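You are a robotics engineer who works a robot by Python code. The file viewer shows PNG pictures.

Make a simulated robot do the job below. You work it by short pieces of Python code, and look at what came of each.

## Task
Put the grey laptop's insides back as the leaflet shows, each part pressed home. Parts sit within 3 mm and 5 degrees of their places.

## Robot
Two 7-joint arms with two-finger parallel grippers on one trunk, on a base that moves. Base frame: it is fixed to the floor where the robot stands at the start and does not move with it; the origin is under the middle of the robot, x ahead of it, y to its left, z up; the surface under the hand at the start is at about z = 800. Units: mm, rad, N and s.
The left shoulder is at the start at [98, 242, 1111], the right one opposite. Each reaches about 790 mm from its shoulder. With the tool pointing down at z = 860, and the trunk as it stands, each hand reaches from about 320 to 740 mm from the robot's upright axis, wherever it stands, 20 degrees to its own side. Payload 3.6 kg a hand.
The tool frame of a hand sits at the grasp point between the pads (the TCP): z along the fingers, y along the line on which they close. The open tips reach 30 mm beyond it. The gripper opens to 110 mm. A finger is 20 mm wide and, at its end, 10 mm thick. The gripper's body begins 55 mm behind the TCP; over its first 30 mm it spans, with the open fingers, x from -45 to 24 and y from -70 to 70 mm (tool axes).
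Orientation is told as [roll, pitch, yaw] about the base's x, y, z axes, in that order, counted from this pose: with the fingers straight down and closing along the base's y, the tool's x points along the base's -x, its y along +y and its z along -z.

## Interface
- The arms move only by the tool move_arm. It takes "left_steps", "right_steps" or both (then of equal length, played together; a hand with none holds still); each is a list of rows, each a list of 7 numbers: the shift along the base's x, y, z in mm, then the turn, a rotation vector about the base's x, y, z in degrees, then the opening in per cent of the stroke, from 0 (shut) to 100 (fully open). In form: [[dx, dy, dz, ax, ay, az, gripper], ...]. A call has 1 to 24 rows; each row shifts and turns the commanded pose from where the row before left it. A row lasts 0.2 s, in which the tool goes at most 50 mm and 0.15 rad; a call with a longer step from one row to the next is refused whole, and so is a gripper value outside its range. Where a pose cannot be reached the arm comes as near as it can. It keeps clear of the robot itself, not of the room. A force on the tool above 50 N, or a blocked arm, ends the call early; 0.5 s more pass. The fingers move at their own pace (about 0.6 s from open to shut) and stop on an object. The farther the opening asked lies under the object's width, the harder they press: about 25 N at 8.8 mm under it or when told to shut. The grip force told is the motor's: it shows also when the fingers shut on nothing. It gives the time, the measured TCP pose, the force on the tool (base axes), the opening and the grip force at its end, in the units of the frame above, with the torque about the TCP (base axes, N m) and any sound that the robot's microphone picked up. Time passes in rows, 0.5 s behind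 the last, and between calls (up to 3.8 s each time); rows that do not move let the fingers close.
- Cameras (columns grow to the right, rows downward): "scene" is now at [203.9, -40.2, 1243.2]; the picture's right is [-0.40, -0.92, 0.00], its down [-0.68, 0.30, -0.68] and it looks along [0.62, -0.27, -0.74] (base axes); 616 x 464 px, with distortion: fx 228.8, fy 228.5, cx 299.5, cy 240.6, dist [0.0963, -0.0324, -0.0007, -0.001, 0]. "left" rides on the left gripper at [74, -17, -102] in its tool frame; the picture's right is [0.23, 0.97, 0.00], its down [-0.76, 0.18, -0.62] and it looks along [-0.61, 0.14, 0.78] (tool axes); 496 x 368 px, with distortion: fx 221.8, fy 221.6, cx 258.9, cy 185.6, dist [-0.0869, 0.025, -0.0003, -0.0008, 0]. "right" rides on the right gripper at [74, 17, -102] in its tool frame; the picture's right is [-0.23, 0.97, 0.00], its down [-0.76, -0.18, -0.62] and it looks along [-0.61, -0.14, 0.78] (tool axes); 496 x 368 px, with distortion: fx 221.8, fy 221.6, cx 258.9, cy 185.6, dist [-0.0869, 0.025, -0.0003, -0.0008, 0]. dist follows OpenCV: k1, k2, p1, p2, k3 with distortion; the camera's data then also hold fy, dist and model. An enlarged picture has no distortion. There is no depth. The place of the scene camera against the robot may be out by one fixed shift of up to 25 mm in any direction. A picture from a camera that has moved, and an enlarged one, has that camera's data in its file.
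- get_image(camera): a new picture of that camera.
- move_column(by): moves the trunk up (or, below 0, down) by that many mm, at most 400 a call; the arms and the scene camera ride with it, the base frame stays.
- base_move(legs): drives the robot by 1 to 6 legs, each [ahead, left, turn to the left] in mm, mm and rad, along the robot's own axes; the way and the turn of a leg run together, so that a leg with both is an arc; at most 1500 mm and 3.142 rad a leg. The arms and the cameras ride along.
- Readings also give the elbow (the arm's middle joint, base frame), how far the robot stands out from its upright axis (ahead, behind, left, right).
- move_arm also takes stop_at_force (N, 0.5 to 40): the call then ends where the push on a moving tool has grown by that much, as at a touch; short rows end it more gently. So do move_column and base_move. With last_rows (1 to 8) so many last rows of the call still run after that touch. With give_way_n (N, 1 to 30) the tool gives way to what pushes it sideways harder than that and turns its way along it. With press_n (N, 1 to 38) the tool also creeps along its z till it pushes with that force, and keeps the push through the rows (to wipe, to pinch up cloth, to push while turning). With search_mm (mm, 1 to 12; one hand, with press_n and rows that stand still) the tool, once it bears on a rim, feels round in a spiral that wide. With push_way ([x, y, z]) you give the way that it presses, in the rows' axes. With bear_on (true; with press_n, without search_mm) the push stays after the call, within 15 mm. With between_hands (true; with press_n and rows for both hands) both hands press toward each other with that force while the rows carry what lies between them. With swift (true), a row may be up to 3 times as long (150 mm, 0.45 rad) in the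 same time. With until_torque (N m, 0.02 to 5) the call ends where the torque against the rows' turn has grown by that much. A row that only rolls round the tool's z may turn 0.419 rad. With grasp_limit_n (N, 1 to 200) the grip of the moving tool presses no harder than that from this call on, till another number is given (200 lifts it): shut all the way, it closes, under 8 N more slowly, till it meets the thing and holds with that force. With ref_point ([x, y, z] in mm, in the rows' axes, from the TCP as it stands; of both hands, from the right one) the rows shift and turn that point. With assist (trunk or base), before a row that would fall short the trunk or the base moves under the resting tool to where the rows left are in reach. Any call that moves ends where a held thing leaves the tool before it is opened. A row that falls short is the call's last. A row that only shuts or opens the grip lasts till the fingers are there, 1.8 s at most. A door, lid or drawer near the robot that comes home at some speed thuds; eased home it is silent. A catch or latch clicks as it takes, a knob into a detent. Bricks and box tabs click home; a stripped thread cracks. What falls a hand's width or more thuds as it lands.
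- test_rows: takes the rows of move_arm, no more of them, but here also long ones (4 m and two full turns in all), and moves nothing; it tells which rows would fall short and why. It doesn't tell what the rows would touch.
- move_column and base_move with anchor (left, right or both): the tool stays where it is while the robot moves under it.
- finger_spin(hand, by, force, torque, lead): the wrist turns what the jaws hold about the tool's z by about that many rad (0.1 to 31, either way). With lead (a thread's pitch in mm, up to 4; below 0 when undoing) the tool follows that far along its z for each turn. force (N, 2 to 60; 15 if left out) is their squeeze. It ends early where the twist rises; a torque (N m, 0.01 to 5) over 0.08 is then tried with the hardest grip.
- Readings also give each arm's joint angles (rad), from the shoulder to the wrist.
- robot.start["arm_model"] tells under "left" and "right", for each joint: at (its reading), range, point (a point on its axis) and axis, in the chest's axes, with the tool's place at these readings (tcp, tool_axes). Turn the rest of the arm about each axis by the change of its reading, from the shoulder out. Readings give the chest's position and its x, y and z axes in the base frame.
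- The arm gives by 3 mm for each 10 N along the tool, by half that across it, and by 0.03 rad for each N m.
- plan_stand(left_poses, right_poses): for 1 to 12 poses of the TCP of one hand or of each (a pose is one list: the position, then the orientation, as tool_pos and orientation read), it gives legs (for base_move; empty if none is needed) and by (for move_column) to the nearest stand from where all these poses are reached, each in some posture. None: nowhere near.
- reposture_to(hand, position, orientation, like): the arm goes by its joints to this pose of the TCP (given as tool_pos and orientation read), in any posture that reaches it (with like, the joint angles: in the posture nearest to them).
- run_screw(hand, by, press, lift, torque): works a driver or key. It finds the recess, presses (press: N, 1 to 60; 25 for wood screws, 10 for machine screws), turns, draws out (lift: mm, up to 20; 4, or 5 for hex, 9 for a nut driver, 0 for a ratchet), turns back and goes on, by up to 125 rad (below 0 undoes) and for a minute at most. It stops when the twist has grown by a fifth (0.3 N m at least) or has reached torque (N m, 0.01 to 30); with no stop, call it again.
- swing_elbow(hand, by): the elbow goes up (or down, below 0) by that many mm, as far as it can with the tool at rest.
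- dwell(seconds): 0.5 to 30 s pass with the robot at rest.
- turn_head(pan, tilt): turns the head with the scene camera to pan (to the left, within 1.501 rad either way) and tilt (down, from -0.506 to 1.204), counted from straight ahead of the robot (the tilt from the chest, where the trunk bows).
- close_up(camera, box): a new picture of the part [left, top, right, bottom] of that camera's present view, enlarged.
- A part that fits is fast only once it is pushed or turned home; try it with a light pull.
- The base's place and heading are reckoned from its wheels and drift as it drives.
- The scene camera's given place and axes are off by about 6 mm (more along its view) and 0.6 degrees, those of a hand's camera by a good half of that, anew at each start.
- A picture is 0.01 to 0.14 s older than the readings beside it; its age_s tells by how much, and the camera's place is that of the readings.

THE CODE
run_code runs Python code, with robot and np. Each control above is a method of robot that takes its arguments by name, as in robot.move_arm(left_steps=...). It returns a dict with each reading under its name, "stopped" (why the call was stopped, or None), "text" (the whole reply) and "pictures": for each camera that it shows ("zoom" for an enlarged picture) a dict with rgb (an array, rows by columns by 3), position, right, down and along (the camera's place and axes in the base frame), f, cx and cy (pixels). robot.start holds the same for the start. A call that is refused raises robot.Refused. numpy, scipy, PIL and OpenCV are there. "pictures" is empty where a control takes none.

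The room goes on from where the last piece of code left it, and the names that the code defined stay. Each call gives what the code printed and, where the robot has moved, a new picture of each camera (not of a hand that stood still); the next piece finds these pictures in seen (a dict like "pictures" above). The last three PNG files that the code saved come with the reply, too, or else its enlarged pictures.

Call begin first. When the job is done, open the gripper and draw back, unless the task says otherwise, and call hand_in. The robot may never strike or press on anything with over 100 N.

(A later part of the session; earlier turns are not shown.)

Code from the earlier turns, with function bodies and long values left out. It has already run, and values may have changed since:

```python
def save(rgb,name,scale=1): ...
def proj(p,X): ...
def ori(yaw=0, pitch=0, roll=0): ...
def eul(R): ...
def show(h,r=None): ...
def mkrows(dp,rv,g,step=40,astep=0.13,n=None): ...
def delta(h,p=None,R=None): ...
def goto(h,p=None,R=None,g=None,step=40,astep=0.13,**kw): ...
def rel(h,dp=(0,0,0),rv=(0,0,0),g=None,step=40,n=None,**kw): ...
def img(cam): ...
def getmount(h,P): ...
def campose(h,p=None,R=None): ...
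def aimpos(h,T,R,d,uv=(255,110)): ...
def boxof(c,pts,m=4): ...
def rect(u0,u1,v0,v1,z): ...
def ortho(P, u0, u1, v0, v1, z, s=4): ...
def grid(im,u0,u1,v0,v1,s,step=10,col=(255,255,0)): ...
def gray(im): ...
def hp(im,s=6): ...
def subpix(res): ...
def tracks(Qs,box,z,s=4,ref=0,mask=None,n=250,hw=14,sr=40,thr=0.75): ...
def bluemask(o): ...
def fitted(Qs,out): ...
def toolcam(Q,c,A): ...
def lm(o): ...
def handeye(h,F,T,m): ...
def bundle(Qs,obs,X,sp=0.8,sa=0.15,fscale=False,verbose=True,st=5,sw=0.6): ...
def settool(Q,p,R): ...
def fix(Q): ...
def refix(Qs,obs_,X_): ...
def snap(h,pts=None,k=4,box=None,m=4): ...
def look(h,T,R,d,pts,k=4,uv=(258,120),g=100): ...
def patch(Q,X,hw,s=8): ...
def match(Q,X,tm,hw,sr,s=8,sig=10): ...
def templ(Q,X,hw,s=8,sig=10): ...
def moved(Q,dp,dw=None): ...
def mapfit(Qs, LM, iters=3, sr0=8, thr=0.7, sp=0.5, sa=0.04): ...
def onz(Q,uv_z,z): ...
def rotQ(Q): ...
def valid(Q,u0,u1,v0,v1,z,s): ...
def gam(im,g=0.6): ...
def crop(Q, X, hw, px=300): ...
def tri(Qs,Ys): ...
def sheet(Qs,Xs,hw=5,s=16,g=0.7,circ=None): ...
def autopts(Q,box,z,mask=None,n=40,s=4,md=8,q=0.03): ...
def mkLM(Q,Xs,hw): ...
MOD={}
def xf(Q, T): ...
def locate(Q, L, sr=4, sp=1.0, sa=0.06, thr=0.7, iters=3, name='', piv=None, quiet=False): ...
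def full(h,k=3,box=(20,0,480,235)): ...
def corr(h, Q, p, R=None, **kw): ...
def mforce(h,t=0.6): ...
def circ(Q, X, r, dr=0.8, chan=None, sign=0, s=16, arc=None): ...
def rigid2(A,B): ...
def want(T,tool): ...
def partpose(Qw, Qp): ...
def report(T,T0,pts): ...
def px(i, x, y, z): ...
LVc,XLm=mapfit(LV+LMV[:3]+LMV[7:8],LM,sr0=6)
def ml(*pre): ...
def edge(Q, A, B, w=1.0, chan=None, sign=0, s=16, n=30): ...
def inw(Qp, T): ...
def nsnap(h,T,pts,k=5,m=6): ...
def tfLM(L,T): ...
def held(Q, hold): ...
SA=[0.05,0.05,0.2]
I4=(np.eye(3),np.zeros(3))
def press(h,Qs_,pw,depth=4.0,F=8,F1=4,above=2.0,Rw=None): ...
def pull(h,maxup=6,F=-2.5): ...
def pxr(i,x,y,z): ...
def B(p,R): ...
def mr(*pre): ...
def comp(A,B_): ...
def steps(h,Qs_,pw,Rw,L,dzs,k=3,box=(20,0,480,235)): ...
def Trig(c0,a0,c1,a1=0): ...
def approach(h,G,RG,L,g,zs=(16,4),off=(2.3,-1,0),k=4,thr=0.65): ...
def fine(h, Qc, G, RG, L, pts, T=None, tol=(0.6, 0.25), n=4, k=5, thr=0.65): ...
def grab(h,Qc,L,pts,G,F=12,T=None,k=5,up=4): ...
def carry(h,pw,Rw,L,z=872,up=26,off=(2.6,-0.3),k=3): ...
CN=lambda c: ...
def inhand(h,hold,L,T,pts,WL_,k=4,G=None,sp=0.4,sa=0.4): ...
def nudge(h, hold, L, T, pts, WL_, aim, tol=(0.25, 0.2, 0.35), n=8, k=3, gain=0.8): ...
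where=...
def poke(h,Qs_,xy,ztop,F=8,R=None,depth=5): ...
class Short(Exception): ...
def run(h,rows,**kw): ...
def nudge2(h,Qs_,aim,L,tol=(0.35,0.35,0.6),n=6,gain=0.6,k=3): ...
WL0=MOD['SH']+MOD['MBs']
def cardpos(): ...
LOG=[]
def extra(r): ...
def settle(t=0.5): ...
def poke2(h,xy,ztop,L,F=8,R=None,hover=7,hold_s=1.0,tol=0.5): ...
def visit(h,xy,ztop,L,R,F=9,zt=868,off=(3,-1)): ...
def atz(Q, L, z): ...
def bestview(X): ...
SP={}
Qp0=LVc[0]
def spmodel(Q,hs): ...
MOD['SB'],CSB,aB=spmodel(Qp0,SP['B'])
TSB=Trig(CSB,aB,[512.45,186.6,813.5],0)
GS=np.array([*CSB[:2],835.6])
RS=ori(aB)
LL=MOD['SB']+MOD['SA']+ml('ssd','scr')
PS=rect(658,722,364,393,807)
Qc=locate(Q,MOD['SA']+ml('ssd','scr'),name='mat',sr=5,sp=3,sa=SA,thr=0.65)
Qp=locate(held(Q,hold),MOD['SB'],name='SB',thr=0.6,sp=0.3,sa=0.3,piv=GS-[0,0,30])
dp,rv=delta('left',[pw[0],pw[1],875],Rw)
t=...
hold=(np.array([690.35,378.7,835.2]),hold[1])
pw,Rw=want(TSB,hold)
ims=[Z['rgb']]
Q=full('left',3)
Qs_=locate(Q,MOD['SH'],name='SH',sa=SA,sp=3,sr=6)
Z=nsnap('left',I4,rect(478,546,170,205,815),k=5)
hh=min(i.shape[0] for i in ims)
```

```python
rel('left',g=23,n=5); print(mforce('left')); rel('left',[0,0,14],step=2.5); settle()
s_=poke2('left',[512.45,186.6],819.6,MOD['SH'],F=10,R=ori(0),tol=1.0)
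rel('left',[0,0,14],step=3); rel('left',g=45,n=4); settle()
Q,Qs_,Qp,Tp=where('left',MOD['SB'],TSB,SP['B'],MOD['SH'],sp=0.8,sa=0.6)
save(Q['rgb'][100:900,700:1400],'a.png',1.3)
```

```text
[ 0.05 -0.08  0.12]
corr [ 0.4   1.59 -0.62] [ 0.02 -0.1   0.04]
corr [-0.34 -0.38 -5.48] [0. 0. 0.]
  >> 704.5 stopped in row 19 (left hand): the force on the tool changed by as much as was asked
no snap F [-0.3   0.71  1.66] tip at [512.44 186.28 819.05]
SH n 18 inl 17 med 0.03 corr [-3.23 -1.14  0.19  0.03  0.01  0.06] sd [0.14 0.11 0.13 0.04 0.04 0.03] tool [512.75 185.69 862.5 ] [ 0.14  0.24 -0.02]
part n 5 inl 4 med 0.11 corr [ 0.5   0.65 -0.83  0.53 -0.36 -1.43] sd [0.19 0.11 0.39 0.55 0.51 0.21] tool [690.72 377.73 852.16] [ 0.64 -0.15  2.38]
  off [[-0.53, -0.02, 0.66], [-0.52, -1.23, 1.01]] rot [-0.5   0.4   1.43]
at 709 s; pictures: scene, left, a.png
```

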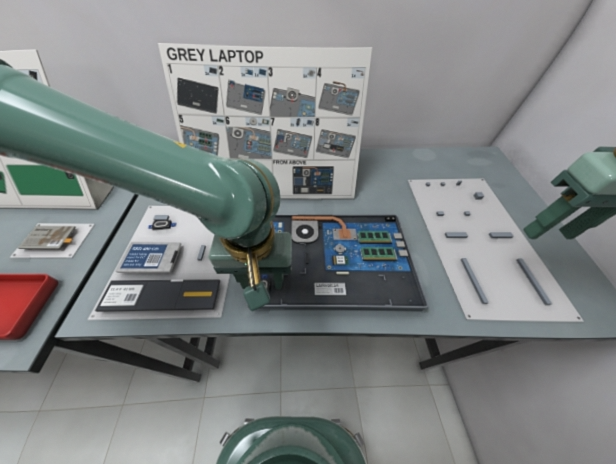

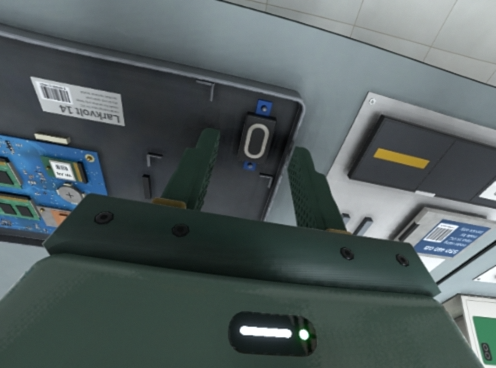

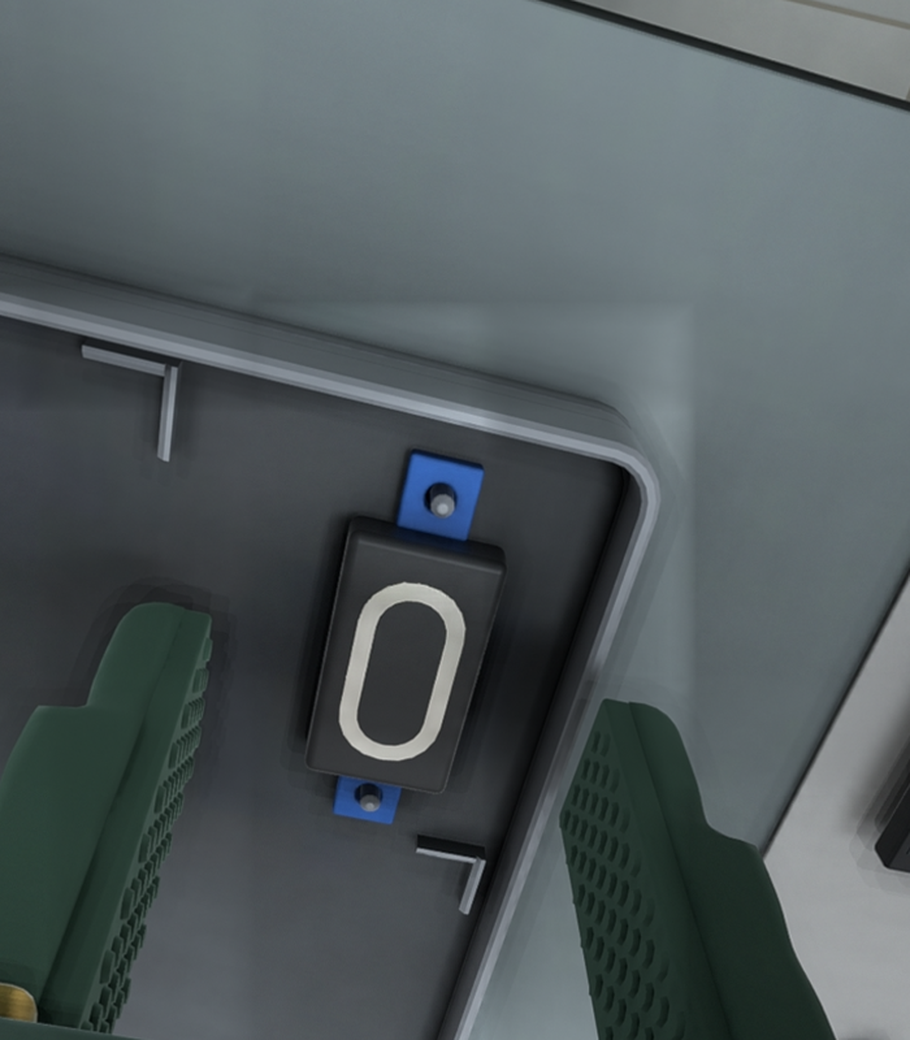

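```python
show('left'); show('right')
print(MOD.keys())
```

```text
left pos [516.09 186.98 862.9 ] rpy [ 0.06  0.23 -0.09] F [-0.91 -0.41 -0.1 ] T [ 0.04 -0.07  0.03] open 49.7 grip 0.0 elb [ 514.  451. 1164.] stop None
right pos [ 560.94 -270.4   959.3 ] rpy [-0.17 -0.11 -0.15] F [-0.28 -0.35  0.3 ] T [-0.02  0.04  0.01] open 43.8 grip 0.1 elb [ 301. -400. 1156.] stop None
dict_keys(['MB', 'SH', 'IO', 'MBs', 'IOs', 'FAN', 'HP', 'FANs', 'RA', 'RB', 'WL', 'CO', 'CO2', 'SB', 'SA'])
at 709 s; pictures: none, as the robot has not moved
```

```python
Q=full('left',3)
save(Q['rgb'],'a.png')
print(Q['rgb'].shape)
S=img('scene'); save(S['rgb'],'b.png',2)
```

```text
(740, 1443, 3)
at 709 s; pictures: a.png, b.png
```

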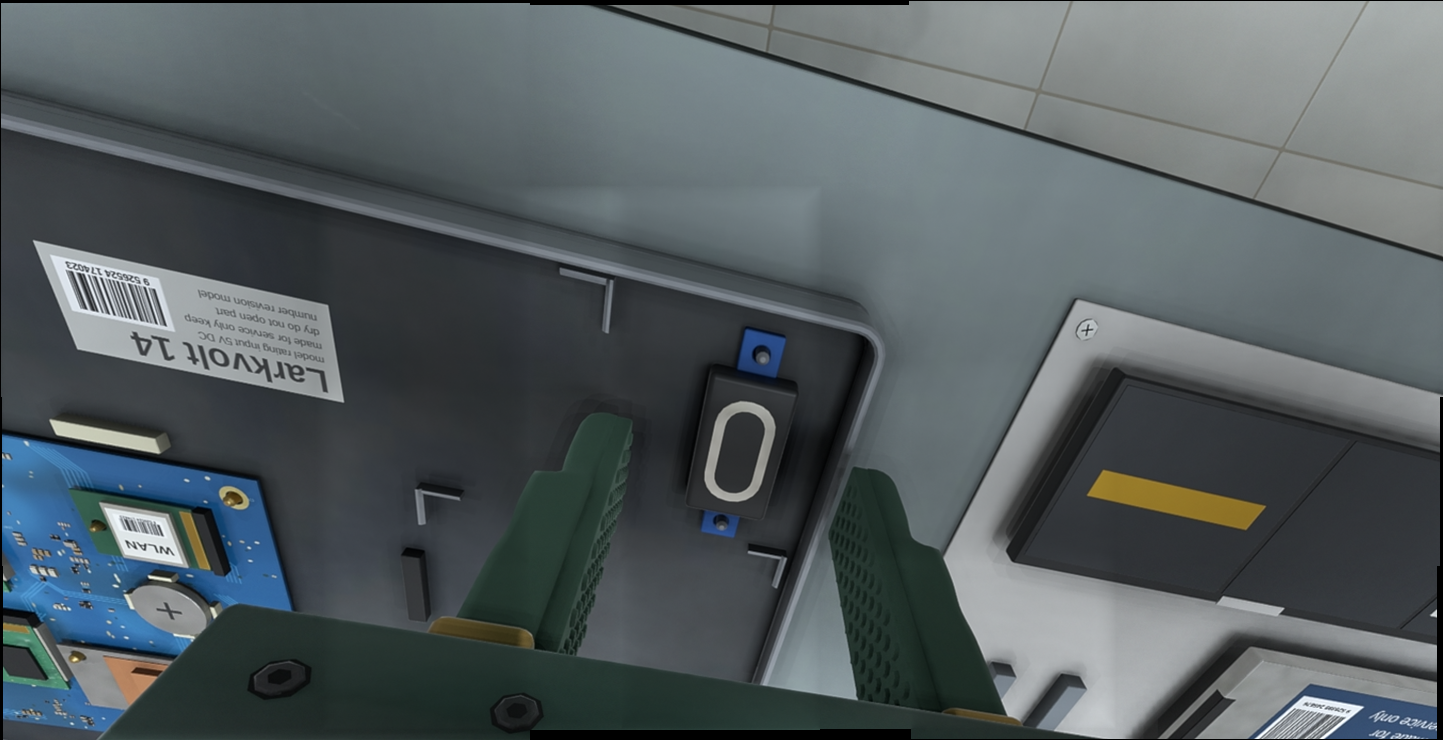

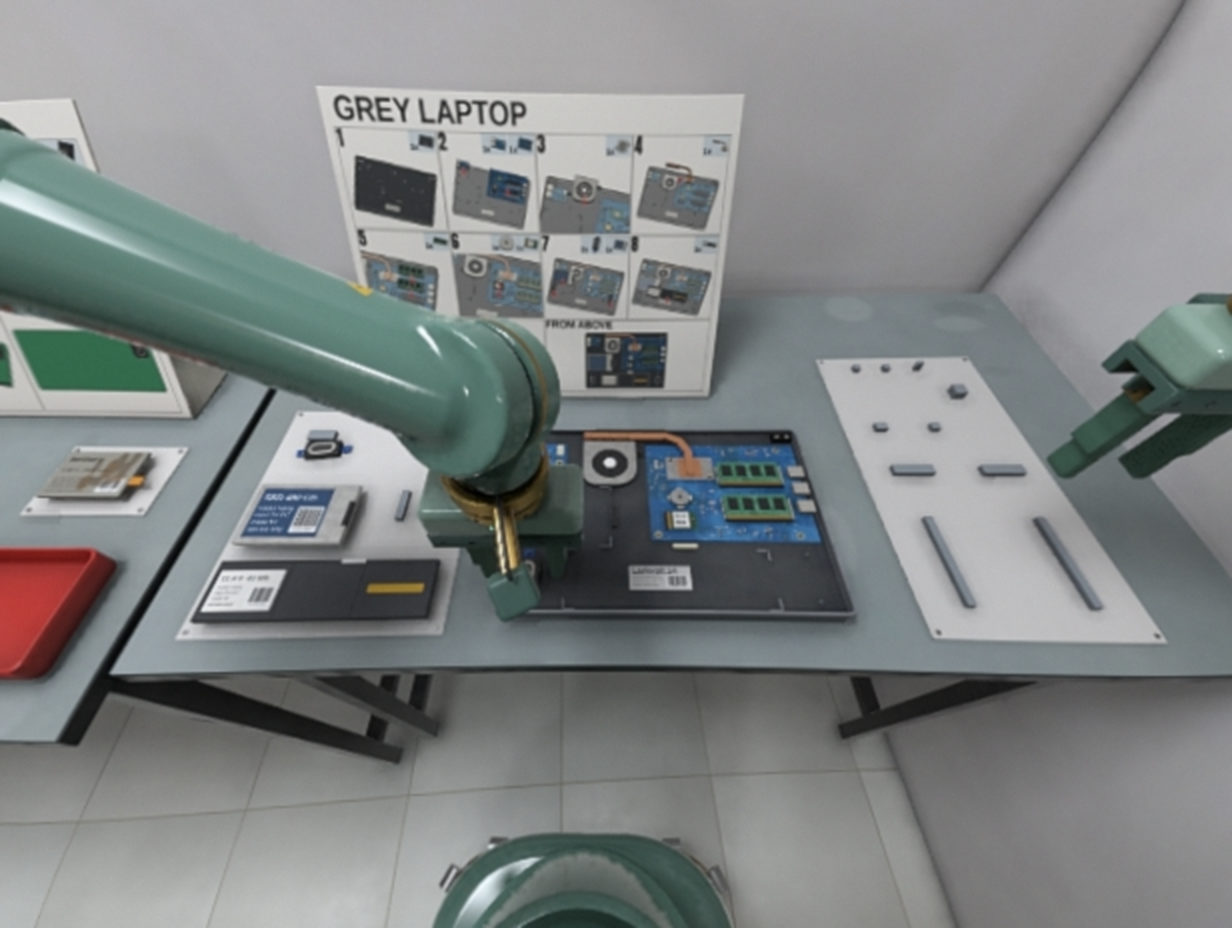

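```python
r=robot.close_up(camera='scene',box=[268,113,322,160]); save(r['pictures']['zoom']['rgb'],'a.png',2)
r=robot.close_up(camera='scene',box=[282,158,342,200]); save(r['pictures']['zoom']['rgb'],'b.png',2)
r=robot.close_up(camera='scene',box=[310,113,364,160]); save(r['pictures']['zoom']['rgb'],'c.png',2)
```

```text
at 709 s; pictures: a.png, b.png, c.png
```

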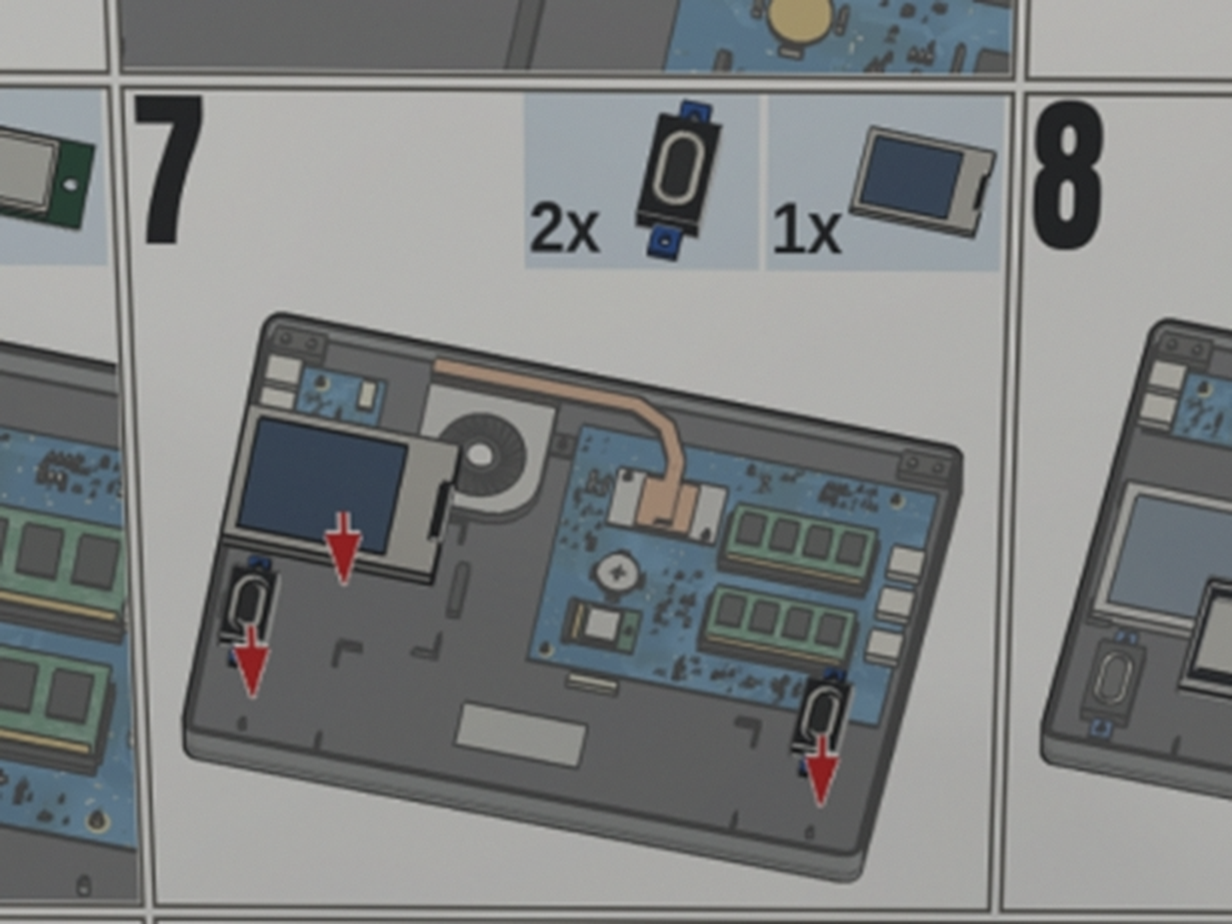

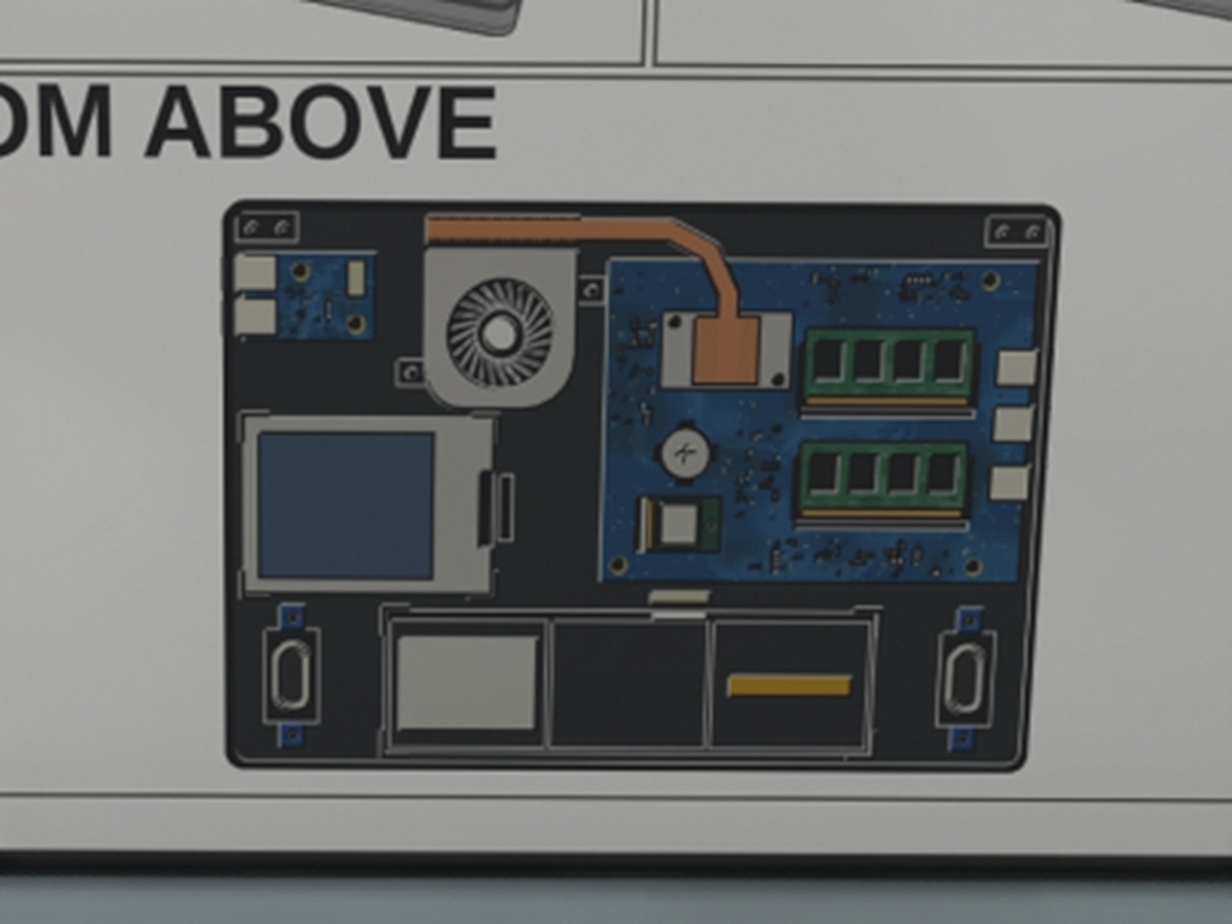

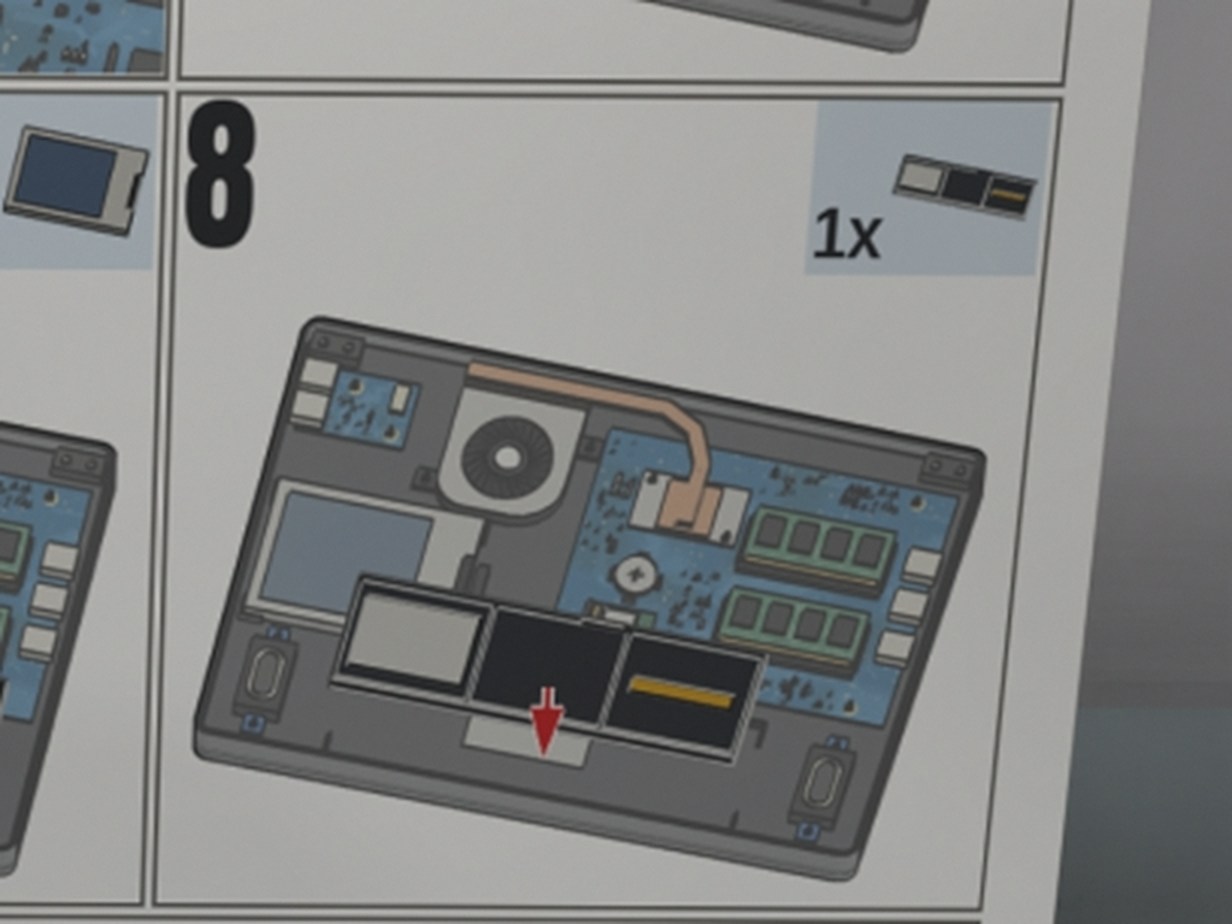

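```python
Q=full('left',4); Qs_=locate(Q,WL0,name='SH',sa=SA,sp=3,sr=6)
pts=[[540,200,811],[540,172,811],[482,200,820],[482,172,820]]
Z=snap('left',np.array(pts,float),k=6,m=4)
# same pose correction for the zoomed picture
Z2=dict(Z); Z2.update(position=Qs_['position'],right=Qs_['right'],down=Qs_['down'],along=Qs_['along'])
save(Z['rgb'],'a.png',2)
o1=grid(ortho(Z2,478,548,166,206,813.3,14),478,548,166,206,14,step=5)
o2=grid(ortho(Z2,478,548,166,206,817,14),478,548,166,206,14,step=5)
o3=grid(ortho(Z2,478,548,166,206,819.3,14),478,548,166,206,14,step=5)
save(np.hstack([o1,o2,o3]),'b.png')
print(SP, CSB, aB)
```

```text
SH n 28 inl 22 med 0.05 corr [-2.98 -1.18  0.1   0.02  0.05  0.03] sd [0.11 0.11 0.15 0.04 0.03 0.02] tool [512.92 185.6  862.34] [ 0.13  0.29 -0.05]
{'A': [array([672.89, 459.57, 804.  ]), array([679.47, 411.84, 804.  ])], 'B': [array([714.34, 380.03, 804.  ]), array([666.05, 376.8 , 804.  ])]} [690.2  378.41 804.  ] 3.8273200712676543
at 709 s; pictures: a.png, b.png
```

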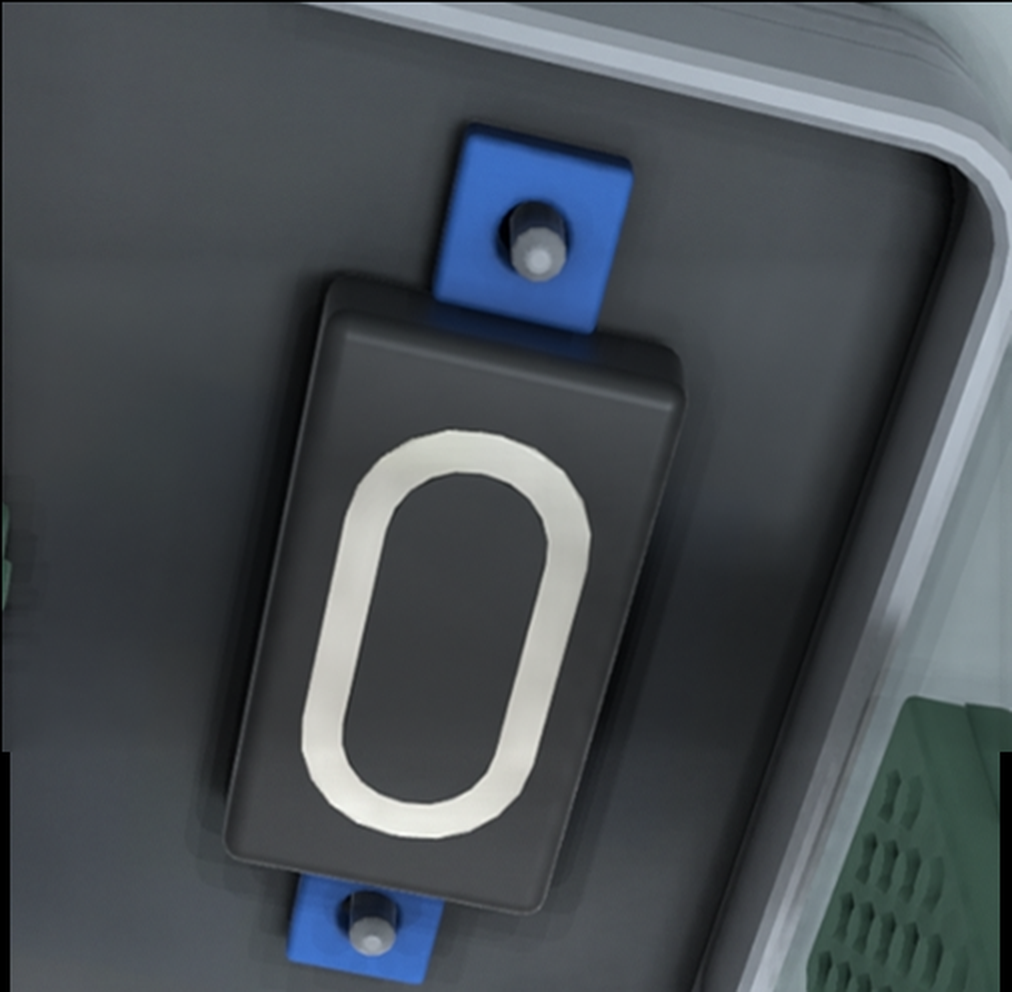

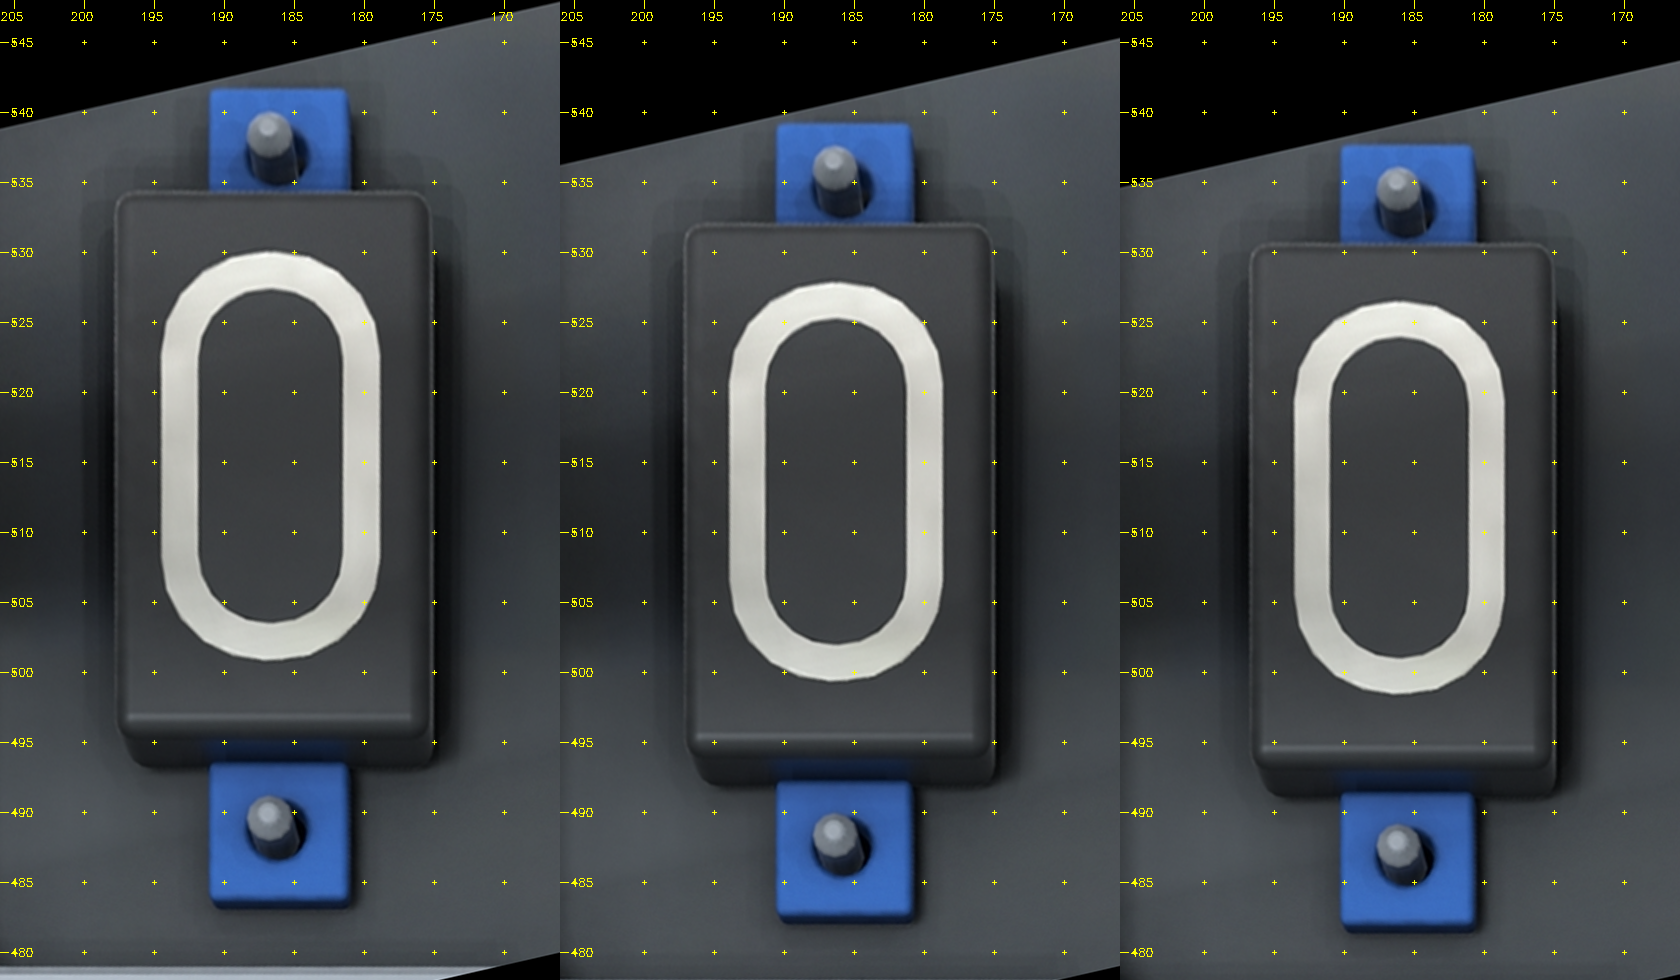

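```python
h='left'; R0=ori(0)
s_=poke2(h,(512.4,186.2),819.3,WL0,F=15,R=R0,hold_s=2.0,tol=0.8)
show(h)
print(LOG[-3:])
```

```text
corr [-0.52  0.54 -6.  ] [-0.11 -0.24  0.06]
corr [ 0.1  -0.9  -5.63] [0. 0. 0.]
  >> 720.4 stopped in row 20 (left hand): the force on the tool changed by as much as was asked
no snap F [-0.09 -0.03  1.52] tip at [512.41 185.73 818.88]
left pos [515.64 186.02 849.8 ] rpy [ 0.   -0.17 -0.15] F [-0.07  0.41  1.2 ] T [0.03 0.01 0.01] open 0.1 grip 6.1 elb [ 516.  449. 1156.] stop None
[(690.2, ['stopped in row 15 (left hand): the force on the tool changed by as much as was asked']), (704.5, ['stopped in row 19 (left hand): the force on the tool changed by as much as was asked']), (720.4, ['stopped in row 20 (left hand): the force on the tool changed by as much as was asked'])]
at 722 s; pictures: scene, left, 3629_zoom.png, 3630_zoom.png, 3631_zoom.png
```

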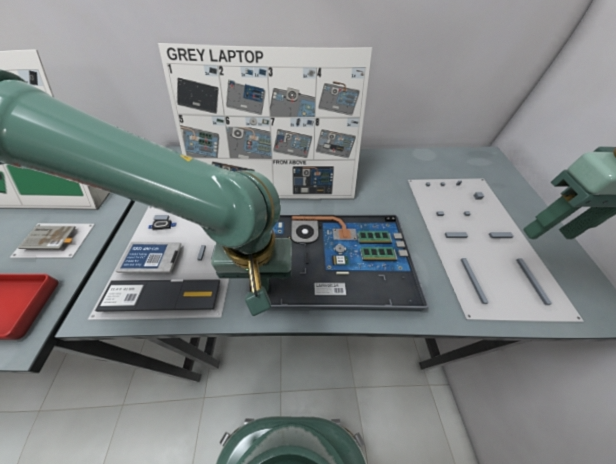

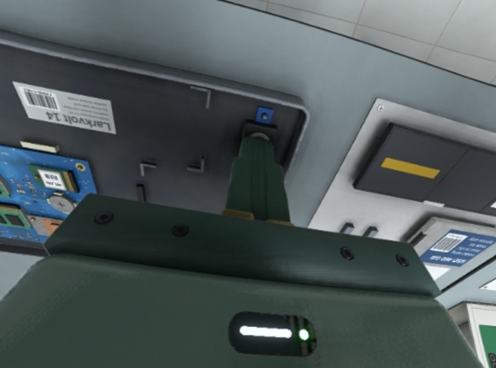

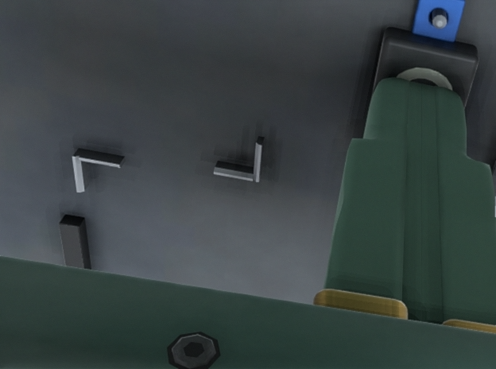

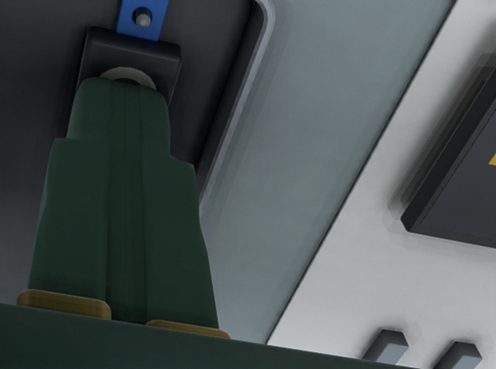

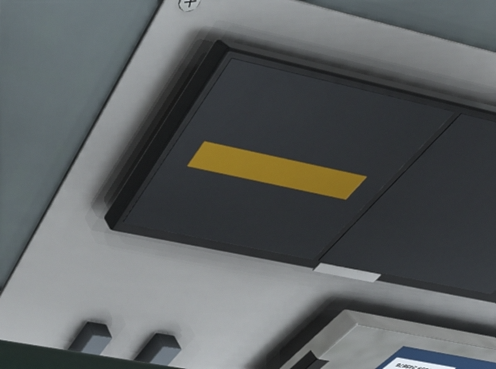

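```python
r=rel(h,[0,0,0],n=12,press_n=14)
print(r['text'][:1500])
show(h)
Q=full(h,3); Qs_=locate(Q,WL0,name='SH',sa=SA,sp=3,sr=6)
save(Q['rgb'],'a.png')
```

```text
time_s: 725.0
left_tool_pos: [546.4, -40.0, 849.8]
left_orientation: [0.0, -0.003, -0.421]
left_wrist_force: [-0.3, 2.7, 13.9]
left_mean force: [1.27, 1.53, 13.21]
left_ft_torque: [0.12, 0.07, -0.02]
left_opening: 0.1
left_grasp_force: 6.3
left_joint angles: [1.963, 0.323, -2.014, 2.032, 1.936, -1.36, 2.068]
left_elbow: [654.7, 200.1, 1155.6]
right_tool_pos: [400.9, -475.6, 958.5]
right_orientation: [-0.003, -0.004, -0.422]
right_wrist_force: [0.8, -0.2, 0.4]
right_mean force: [0.01, 0.0, -0.01]
right_ft_torque: [-0.04, 0.01, -0.02]
right_opening: 43.8
right_grasp_force: 0.1
right_joint angles: [2.292, 1.326, -2.044, 1.932, 2.285, -1.878, 1.171]
right_elbow: [110.1, -488.7, 1154.0]
left joints allow a turn about the tool's z of: [5.585, -1.396]
trunk travel left (down, up): [-233.0, 530.0]
robot x, y, heading: [158.6, 82.1, -0.428]
stands out: [504.0, 312.0, 381.0, 607.0]
chest position: [230.9, 47.9, 1119.5]
chest axes: [[0.889, -0.4048, -0.2142], [0.4144, 0.9101, 0.0001], [0.1949, -0.0888, 0.9768]]
head pan, tilt: [0.0, 0.951]
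left pos [515.33 185.98 849.8 ] rpy [ 0.   -0.17 -0.09] F [-1.37  2.34 13.9 ] T [ 0.08  0.11 -0.02] open 0.1 grip 6.3 elb [ 516.  449. 1156.] stop None
SH n 21 inl 20 med 0.04 corr [-3.08 -0.15 -0.47 -0.01  0.01  0.02] sd [0.11 0.12 0.17 0.04 0.03 0.02] tool [512.12 185.73 848.78] [-0.01 -0.18 -0.1 ]
at 725 s; pictures: scene, a.png
```

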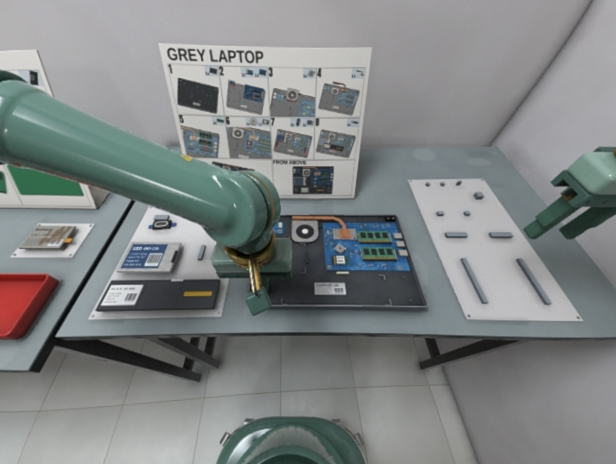

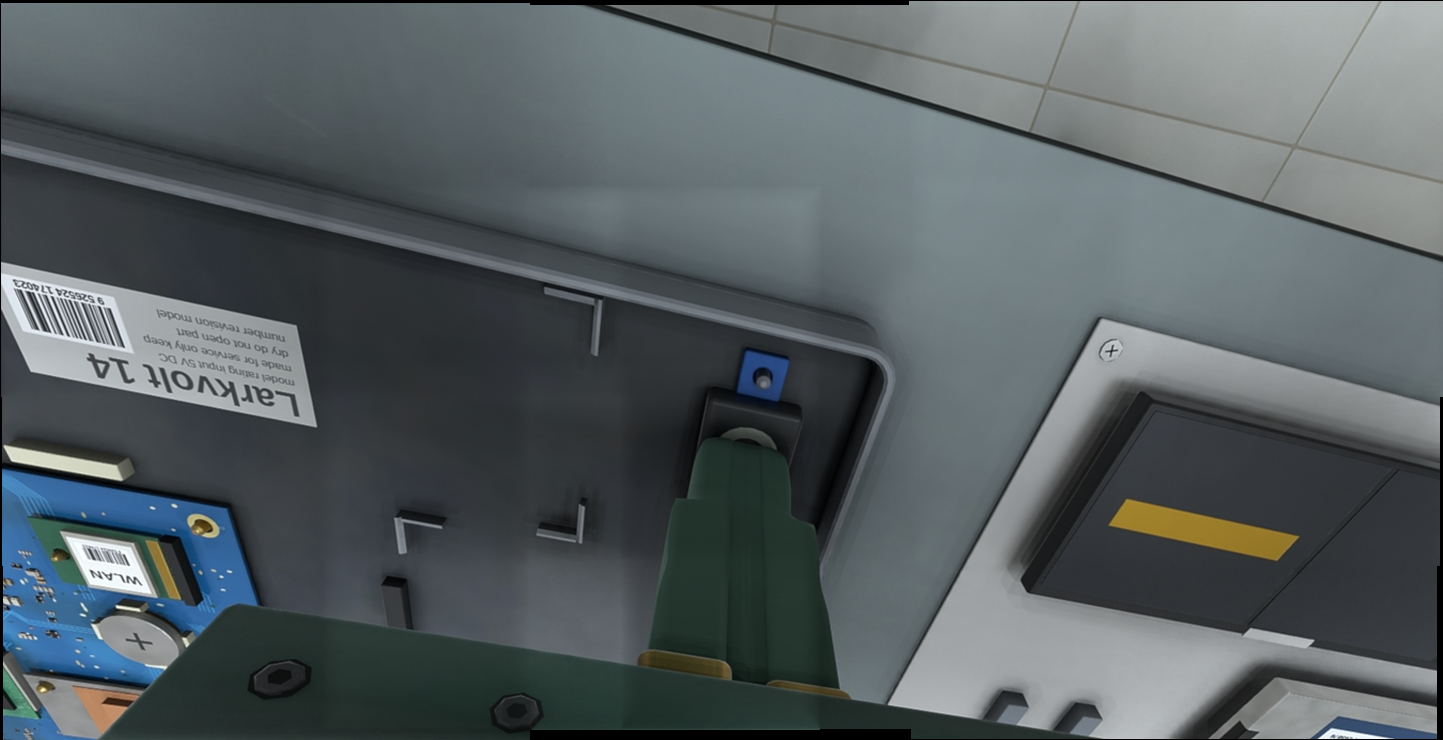

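```python
rel(h,[0,0,8],n=6)
for t,l in LOG: print(t,[x[:110] for x in l])
```

```text
540.4 ['heard: snap', 'stopped in row 20 (right hand): the force on the tool changed by as much as was asked']
577.9 ['stopped in row 22 (right hand): the force on the tool changed by as much as was asked']
590.2 ['stopped in row 22 (right hand): the force on the tool changed by as much as was asked']
618.3 ['stopped in row 24 (right hand): the force on the tool changed by as much as was asked']
641.4 ['stopped in row 22 (right hand): the force on the tool changed by as much as was asked']
655.7 ['heard: snap', 'stopped in row 21 (right hand): the force on the tool changed by as much as was asked']
690.2 ['stopped in row 15 (left hand): the force on the tool changed by as much as was asked']
704.5 ['stopped in row 19 (left hand): the force on the tool changed by as much as was asked']
720.4 ['stopped in row 20 (left hand): the force on the tool changed by as much as was asked']
at 726 s; pictures: scene
```

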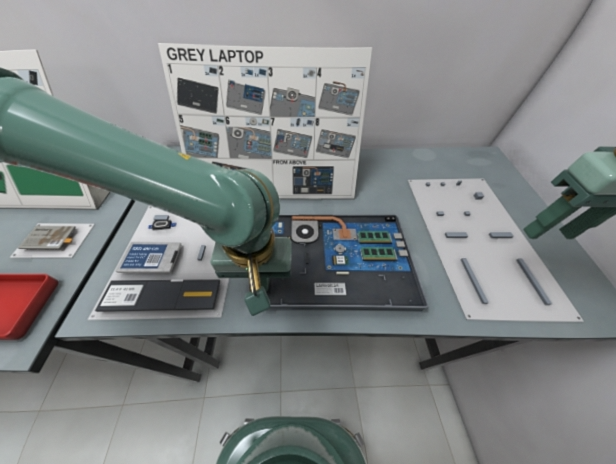

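```python
rel(h,[0,0,25],n=4); settle()
Q=full(h,4); Qs_=locate(Q,WL0,name='SH',sa=SA,sp=3,sr=6)
for X_,tm,hw in ml('scr','bat','ssd'):
    uv=proj(Qs_,X_)
    if 30<uv[0]<Q['rgb'].shape[1]-30 and 30<uv[1]<Q['rgb'].shape[0]-30:
        Y,mx=match(Qs_,X_,tm,hw,6); print(X_,Y-X_,round(mx,2))
save(Q['rgb'],'a.png',0.8)
```

```text
SH n 32 inl 25 med 0.09 corr [-3.83 -0.12 -0.35 -0.01  0.05  0.02] sd [0.11 0.11 0.13 0.04 0.03 0.02] tool [512.23 186.29 875.95] [ 0.01 -0.26 -0.09]
[567.66 454.62 816.07] [-1.5  -2.26  0.  ] 0.9
[565.16 413.44 816.1 ] [-1.63 -2.27  0.  ] 0.89
[502.98 332.14 816.14] [-1.86 -2.02  0.  ] 1.0
[502.93 283.41 816.13] [-1.98 -2.    0.  ] 1.0
[530.58 364.06 816.09] [-1.81 -2.03  0.  ] 0.92
at 728 s; pictures: scene, left, a.png
```

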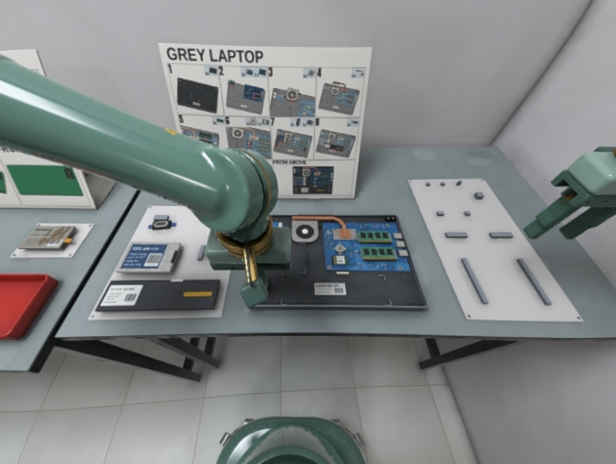

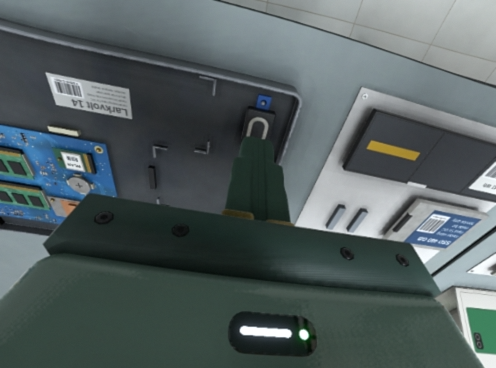

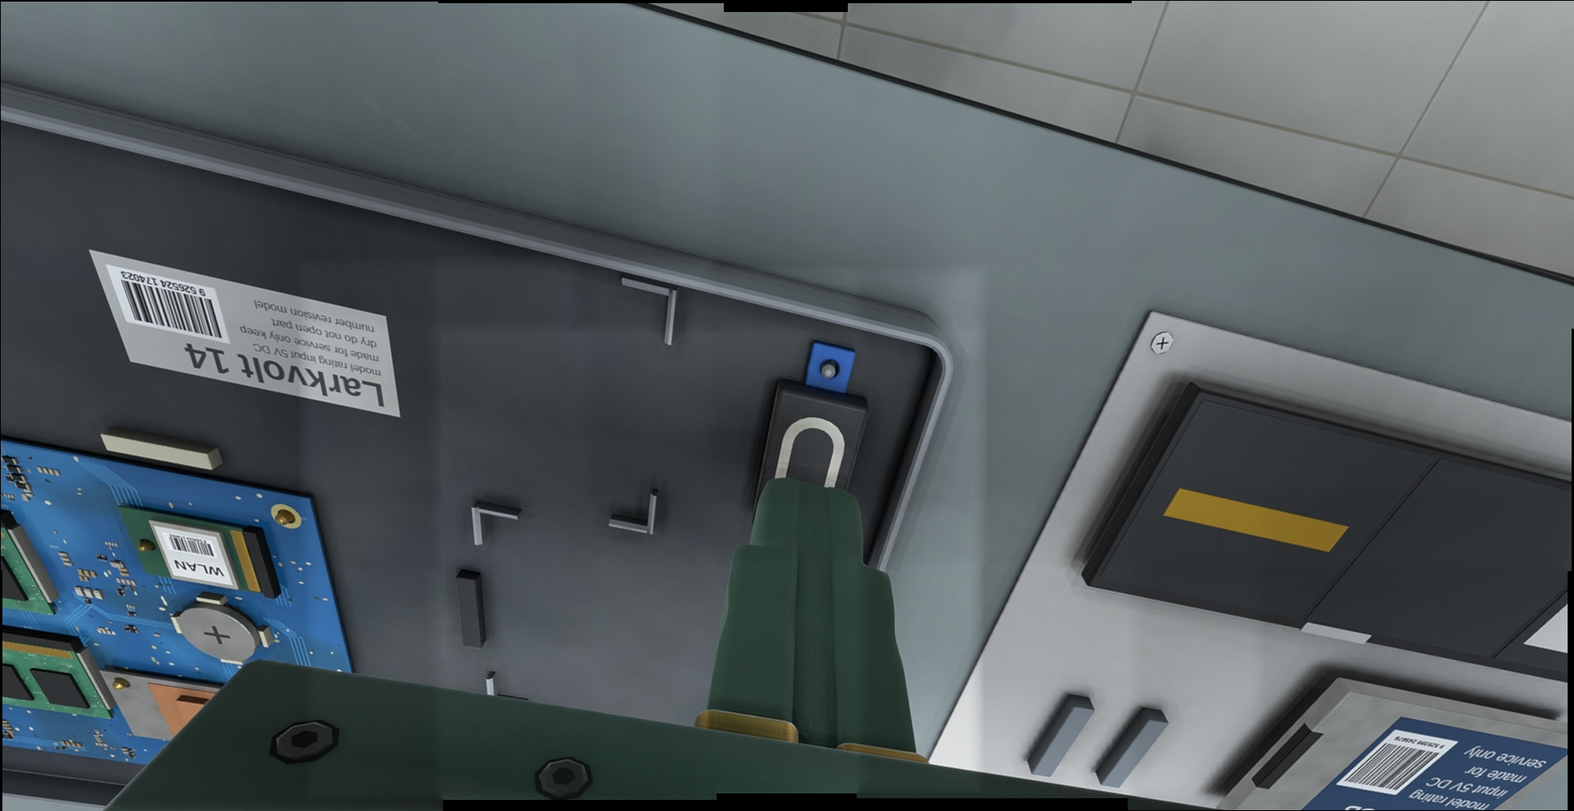

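```python
rel(h,g=45,n=5); goto(h,[516.1,187,862.9],R0,step=6); settle()
def spview(h,v0,name,L=None):
    Q=full(h,4); Qs_=locate(Q,L or WL0,name='SH',sa=SA,sp=3,sr=6)
    pts=[[540,v0+14,811],[540,v0-14,811],[482,v0+14,820],[482,v0-14,820]]
    Z=snap(h,np.array(pts,float),k=6,m=4)
    Z2=dict(Z); Z2.update(position=Qs_['position'],right=Qs_['right'],down=Qs_['down'],along=Qs_['along'])
    a,b=round(v0-20.6),round(v0+19.4)
    save(np.hstack([grid(ortho(Z2,478,548,a,b,z,14),478,548,a,b,14,step=5) for z in (813.3,819.3)]),name)
    return Z2
Z2=spview(h,186.6,'b.png')
save(Z2['rgb'],'a.png',2)
```

```text
SH n 28 inl 23 med 0.06 corr [-1.97 -0.76  0.53  0.02  0.06  0.03] sd [0.13 0.11 0.15 0.04 0.04 0.02] tool [513.94 187.26 862.64] [ 0.03 -0.11 -0.08]
at 731 s; pictures: scene, left, b.png, a.png
```

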